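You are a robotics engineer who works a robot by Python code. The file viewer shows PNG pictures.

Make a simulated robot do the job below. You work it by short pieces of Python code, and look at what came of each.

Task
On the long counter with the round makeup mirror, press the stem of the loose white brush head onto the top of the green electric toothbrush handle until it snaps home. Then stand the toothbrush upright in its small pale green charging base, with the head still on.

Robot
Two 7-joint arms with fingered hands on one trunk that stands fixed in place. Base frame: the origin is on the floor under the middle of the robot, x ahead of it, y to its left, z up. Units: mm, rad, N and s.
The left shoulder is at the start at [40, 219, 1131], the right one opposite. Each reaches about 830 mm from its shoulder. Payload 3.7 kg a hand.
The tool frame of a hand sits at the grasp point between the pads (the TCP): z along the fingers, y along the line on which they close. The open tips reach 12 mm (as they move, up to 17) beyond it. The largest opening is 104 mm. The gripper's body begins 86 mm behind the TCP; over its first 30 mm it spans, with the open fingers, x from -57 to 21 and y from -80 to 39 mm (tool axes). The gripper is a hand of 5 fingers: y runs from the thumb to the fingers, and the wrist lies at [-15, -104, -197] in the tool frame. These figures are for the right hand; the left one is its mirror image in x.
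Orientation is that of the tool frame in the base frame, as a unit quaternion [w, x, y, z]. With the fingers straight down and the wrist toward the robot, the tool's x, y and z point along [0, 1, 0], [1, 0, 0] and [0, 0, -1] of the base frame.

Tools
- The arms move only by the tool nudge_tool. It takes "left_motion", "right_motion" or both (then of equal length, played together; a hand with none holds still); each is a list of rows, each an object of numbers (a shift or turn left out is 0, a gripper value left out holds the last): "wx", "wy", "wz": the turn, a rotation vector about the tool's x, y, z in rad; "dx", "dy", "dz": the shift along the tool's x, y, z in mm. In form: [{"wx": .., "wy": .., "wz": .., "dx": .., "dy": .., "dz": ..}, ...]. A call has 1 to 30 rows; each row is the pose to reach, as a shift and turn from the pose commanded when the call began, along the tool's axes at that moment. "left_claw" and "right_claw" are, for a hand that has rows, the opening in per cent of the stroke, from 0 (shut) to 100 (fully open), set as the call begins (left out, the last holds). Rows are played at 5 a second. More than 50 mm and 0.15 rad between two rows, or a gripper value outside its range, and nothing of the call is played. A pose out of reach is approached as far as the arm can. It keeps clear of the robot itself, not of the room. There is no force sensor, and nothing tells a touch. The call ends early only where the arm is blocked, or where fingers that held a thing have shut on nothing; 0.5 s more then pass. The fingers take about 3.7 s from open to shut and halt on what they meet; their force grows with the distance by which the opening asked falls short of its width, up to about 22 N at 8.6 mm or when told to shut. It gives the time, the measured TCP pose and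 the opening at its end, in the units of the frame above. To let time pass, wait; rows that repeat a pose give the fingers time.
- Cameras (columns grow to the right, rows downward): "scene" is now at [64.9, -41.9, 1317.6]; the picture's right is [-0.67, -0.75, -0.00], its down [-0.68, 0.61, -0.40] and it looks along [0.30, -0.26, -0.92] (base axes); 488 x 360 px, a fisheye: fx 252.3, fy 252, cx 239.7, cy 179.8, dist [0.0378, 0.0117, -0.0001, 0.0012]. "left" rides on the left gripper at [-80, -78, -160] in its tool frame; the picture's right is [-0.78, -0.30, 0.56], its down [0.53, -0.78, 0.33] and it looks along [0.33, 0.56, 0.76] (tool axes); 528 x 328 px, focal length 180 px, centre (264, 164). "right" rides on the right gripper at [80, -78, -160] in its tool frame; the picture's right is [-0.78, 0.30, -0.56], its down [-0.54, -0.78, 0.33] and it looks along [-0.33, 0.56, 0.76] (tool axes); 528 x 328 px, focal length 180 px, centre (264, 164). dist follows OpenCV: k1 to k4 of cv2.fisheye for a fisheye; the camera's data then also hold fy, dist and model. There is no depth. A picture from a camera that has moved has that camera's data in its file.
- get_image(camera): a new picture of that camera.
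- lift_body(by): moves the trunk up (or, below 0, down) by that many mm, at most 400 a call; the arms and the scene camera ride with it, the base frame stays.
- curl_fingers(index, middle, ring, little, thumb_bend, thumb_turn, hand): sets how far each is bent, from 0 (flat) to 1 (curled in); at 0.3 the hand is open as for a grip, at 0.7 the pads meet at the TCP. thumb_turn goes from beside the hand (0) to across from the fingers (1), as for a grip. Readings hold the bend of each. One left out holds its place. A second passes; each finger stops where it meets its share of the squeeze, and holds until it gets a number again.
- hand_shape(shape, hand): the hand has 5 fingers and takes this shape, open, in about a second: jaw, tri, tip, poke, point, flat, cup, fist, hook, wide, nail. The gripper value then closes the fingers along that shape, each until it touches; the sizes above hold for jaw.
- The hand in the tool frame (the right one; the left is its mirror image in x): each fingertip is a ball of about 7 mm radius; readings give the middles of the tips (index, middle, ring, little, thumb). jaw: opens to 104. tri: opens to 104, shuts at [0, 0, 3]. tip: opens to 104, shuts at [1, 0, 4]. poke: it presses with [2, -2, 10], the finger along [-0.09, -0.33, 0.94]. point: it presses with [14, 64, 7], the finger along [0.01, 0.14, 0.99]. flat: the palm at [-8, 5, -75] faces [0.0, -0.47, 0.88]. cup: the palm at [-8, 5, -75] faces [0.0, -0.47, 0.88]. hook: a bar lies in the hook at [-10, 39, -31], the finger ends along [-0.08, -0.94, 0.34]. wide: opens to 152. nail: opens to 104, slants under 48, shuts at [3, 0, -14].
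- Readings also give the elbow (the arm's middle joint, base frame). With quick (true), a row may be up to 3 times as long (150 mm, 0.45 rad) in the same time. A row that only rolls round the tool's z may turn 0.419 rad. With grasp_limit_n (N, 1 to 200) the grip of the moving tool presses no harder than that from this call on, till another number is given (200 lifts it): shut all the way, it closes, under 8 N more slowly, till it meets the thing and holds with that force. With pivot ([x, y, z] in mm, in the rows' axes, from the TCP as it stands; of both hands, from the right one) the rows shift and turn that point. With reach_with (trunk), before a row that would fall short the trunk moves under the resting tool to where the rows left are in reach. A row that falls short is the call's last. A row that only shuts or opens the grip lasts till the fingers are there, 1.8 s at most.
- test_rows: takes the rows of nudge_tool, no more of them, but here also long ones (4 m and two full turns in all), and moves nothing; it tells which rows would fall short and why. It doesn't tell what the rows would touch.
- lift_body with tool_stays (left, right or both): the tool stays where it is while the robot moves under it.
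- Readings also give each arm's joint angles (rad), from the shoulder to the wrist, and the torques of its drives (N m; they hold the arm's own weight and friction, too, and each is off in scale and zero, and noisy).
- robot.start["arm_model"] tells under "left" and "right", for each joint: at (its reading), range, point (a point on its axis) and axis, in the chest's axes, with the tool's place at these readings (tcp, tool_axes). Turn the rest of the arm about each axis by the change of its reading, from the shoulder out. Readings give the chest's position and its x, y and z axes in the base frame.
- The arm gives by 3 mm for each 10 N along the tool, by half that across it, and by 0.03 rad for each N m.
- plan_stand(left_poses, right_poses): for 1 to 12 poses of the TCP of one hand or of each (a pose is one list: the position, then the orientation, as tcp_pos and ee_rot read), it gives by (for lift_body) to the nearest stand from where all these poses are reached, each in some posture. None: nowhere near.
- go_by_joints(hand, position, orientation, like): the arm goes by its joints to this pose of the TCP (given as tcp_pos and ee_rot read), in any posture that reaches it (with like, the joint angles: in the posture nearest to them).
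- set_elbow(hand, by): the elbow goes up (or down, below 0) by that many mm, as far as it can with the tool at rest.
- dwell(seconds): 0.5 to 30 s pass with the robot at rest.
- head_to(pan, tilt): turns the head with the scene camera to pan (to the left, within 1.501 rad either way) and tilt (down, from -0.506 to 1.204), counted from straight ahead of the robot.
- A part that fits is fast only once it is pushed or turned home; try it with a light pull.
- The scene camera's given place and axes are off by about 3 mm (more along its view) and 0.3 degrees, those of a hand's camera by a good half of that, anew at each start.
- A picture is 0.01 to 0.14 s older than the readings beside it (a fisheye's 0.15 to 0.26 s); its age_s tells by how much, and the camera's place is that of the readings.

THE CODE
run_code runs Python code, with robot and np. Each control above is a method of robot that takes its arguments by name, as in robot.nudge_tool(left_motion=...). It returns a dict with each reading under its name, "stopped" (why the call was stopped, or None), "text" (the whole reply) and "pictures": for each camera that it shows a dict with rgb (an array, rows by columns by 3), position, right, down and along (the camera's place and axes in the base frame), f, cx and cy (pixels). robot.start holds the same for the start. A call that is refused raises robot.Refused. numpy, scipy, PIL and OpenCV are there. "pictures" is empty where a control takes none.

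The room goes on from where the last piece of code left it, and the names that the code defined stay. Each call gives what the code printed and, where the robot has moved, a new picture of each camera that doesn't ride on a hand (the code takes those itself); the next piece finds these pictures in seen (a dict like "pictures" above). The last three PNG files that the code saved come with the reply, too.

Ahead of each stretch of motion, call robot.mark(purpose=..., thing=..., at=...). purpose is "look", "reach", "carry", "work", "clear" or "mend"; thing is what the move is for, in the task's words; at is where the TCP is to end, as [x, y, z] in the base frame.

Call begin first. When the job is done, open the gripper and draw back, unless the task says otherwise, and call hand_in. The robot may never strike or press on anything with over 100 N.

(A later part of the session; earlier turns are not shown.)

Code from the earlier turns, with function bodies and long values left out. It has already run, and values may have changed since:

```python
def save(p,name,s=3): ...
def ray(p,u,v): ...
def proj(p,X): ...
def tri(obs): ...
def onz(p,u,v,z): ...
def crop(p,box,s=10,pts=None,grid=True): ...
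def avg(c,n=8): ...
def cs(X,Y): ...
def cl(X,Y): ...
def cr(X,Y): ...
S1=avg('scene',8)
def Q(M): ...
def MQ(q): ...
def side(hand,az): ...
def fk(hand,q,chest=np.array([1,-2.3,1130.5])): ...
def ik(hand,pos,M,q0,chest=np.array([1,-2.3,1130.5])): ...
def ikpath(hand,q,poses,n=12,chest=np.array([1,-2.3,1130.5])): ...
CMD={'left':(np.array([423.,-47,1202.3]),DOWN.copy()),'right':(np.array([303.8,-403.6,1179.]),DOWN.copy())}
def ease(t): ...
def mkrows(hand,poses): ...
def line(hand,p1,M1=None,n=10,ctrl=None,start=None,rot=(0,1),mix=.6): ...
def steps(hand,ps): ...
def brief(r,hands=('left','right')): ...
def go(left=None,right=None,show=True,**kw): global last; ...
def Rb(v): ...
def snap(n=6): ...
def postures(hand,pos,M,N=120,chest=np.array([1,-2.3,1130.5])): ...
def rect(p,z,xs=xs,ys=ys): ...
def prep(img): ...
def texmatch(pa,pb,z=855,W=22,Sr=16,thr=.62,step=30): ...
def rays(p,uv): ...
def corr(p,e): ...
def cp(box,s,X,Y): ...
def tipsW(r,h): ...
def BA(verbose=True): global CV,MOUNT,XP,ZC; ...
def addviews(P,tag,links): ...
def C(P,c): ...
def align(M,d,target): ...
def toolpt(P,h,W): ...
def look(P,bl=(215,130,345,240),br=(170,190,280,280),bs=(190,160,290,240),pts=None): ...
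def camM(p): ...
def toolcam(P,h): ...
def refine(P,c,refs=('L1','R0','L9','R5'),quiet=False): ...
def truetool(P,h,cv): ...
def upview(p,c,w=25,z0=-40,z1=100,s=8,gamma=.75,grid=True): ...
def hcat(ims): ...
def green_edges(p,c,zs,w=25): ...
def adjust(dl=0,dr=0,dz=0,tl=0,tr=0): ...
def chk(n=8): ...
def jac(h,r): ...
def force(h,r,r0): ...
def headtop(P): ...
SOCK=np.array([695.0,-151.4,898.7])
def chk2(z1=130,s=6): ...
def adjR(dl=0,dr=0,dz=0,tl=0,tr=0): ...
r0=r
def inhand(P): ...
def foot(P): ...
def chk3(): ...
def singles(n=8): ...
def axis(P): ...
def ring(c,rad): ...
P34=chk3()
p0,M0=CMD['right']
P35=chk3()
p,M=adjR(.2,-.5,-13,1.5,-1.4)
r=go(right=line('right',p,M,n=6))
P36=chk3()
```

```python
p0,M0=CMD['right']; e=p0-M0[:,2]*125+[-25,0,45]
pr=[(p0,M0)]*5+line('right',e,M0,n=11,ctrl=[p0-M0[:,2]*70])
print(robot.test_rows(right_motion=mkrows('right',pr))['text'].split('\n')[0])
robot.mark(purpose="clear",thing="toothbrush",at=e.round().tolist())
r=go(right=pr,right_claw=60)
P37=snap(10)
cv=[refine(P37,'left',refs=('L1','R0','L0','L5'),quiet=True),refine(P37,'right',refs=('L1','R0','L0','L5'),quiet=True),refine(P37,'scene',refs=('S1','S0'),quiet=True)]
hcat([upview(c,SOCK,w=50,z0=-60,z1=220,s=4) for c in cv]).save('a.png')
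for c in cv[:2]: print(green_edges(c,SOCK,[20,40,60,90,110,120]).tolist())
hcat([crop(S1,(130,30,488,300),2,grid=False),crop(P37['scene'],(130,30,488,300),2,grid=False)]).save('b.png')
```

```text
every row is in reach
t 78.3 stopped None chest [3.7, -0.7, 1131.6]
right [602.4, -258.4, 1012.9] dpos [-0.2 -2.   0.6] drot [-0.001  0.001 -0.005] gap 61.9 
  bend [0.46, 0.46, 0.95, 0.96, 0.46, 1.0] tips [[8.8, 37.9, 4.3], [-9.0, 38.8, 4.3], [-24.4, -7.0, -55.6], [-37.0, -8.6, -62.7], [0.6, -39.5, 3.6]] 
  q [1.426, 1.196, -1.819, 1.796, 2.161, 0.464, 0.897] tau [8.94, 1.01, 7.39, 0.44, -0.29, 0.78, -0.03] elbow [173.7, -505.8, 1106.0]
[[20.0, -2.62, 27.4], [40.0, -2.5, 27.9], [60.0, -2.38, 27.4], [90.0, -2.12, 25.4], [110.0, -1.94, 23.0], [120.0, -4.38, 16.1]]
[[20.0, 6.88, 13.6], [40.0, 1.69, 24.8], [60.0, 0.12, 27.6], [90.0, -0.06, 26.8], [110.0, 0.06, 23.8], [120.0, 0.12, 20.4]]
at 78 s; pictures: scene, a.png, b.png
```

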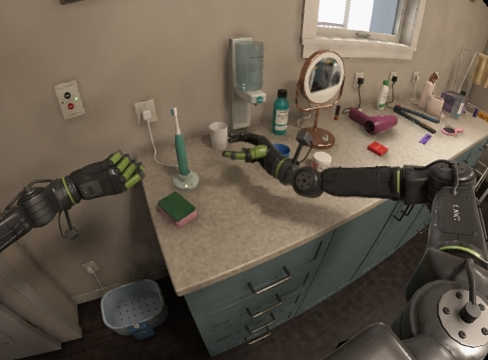

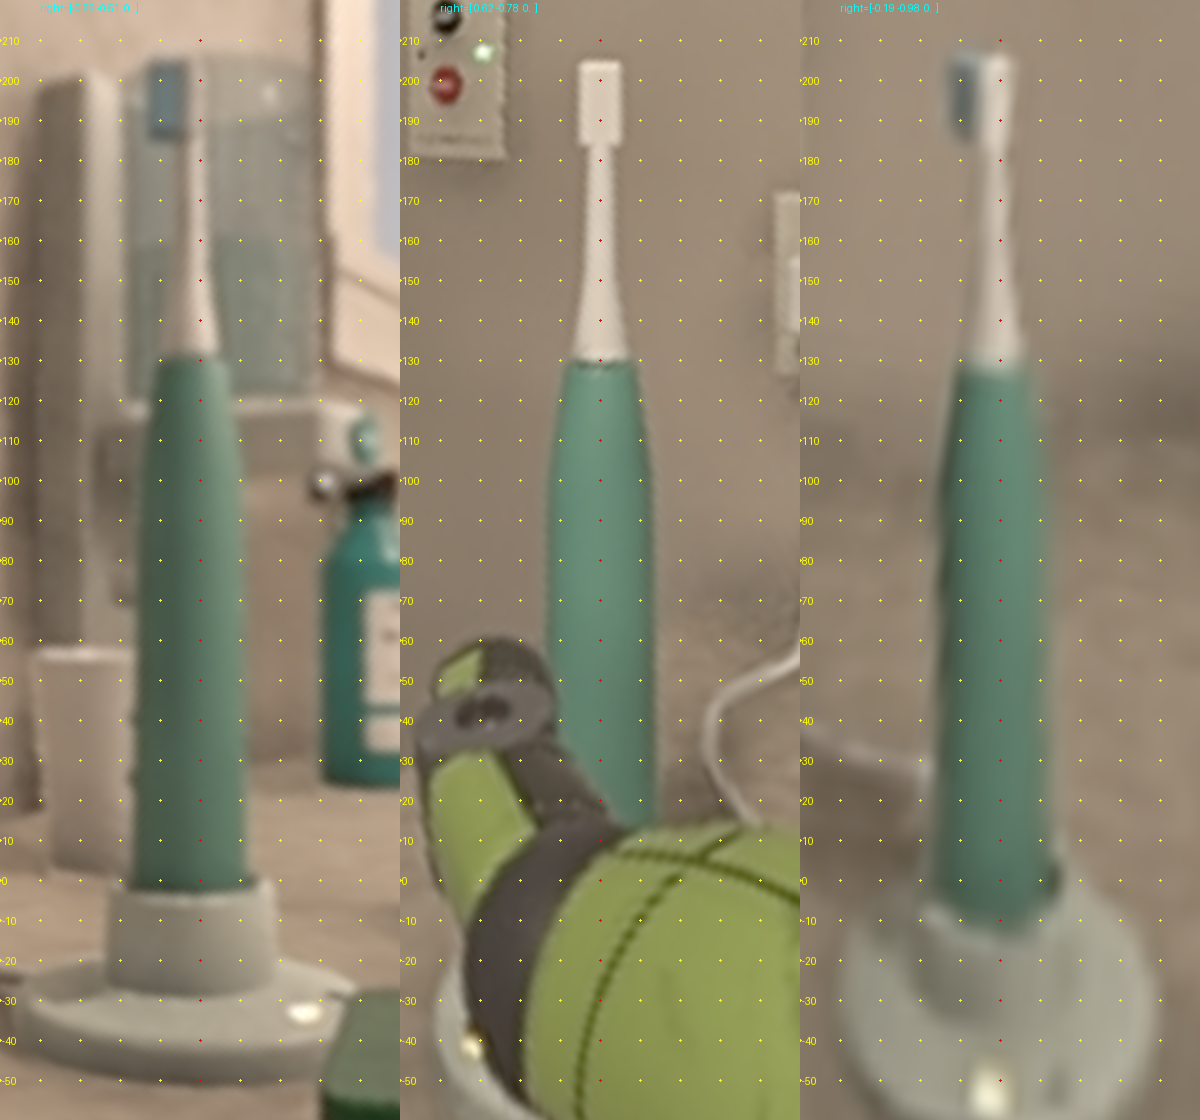

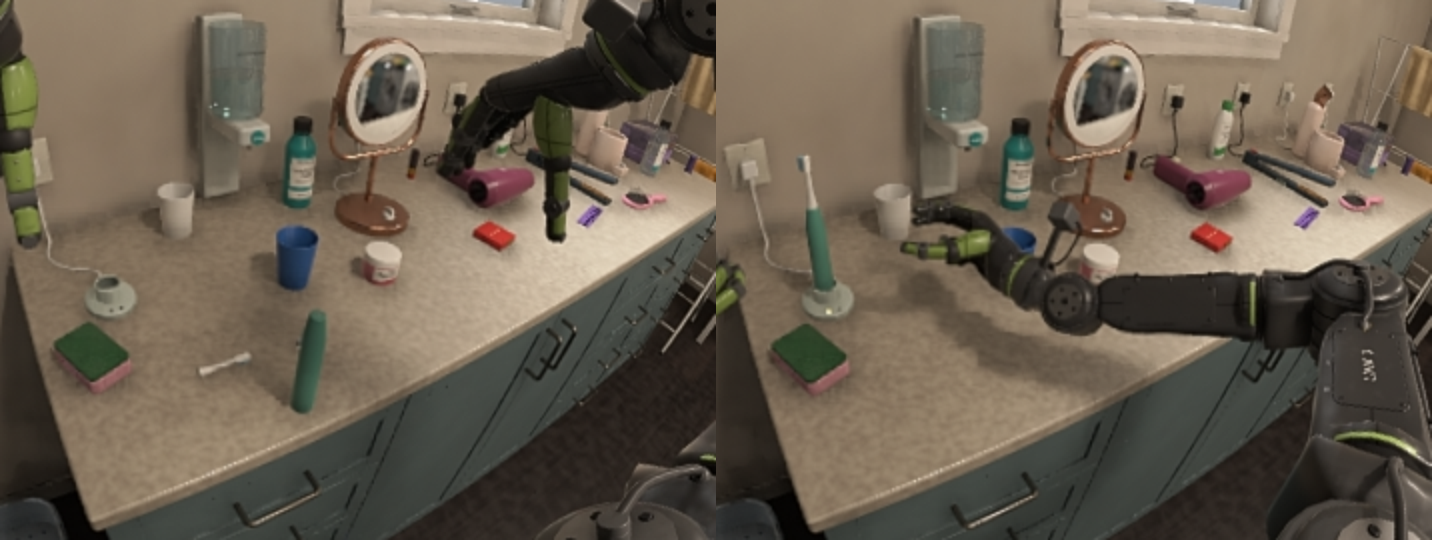

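Request:
hand_in()

```text
Handed in.
```

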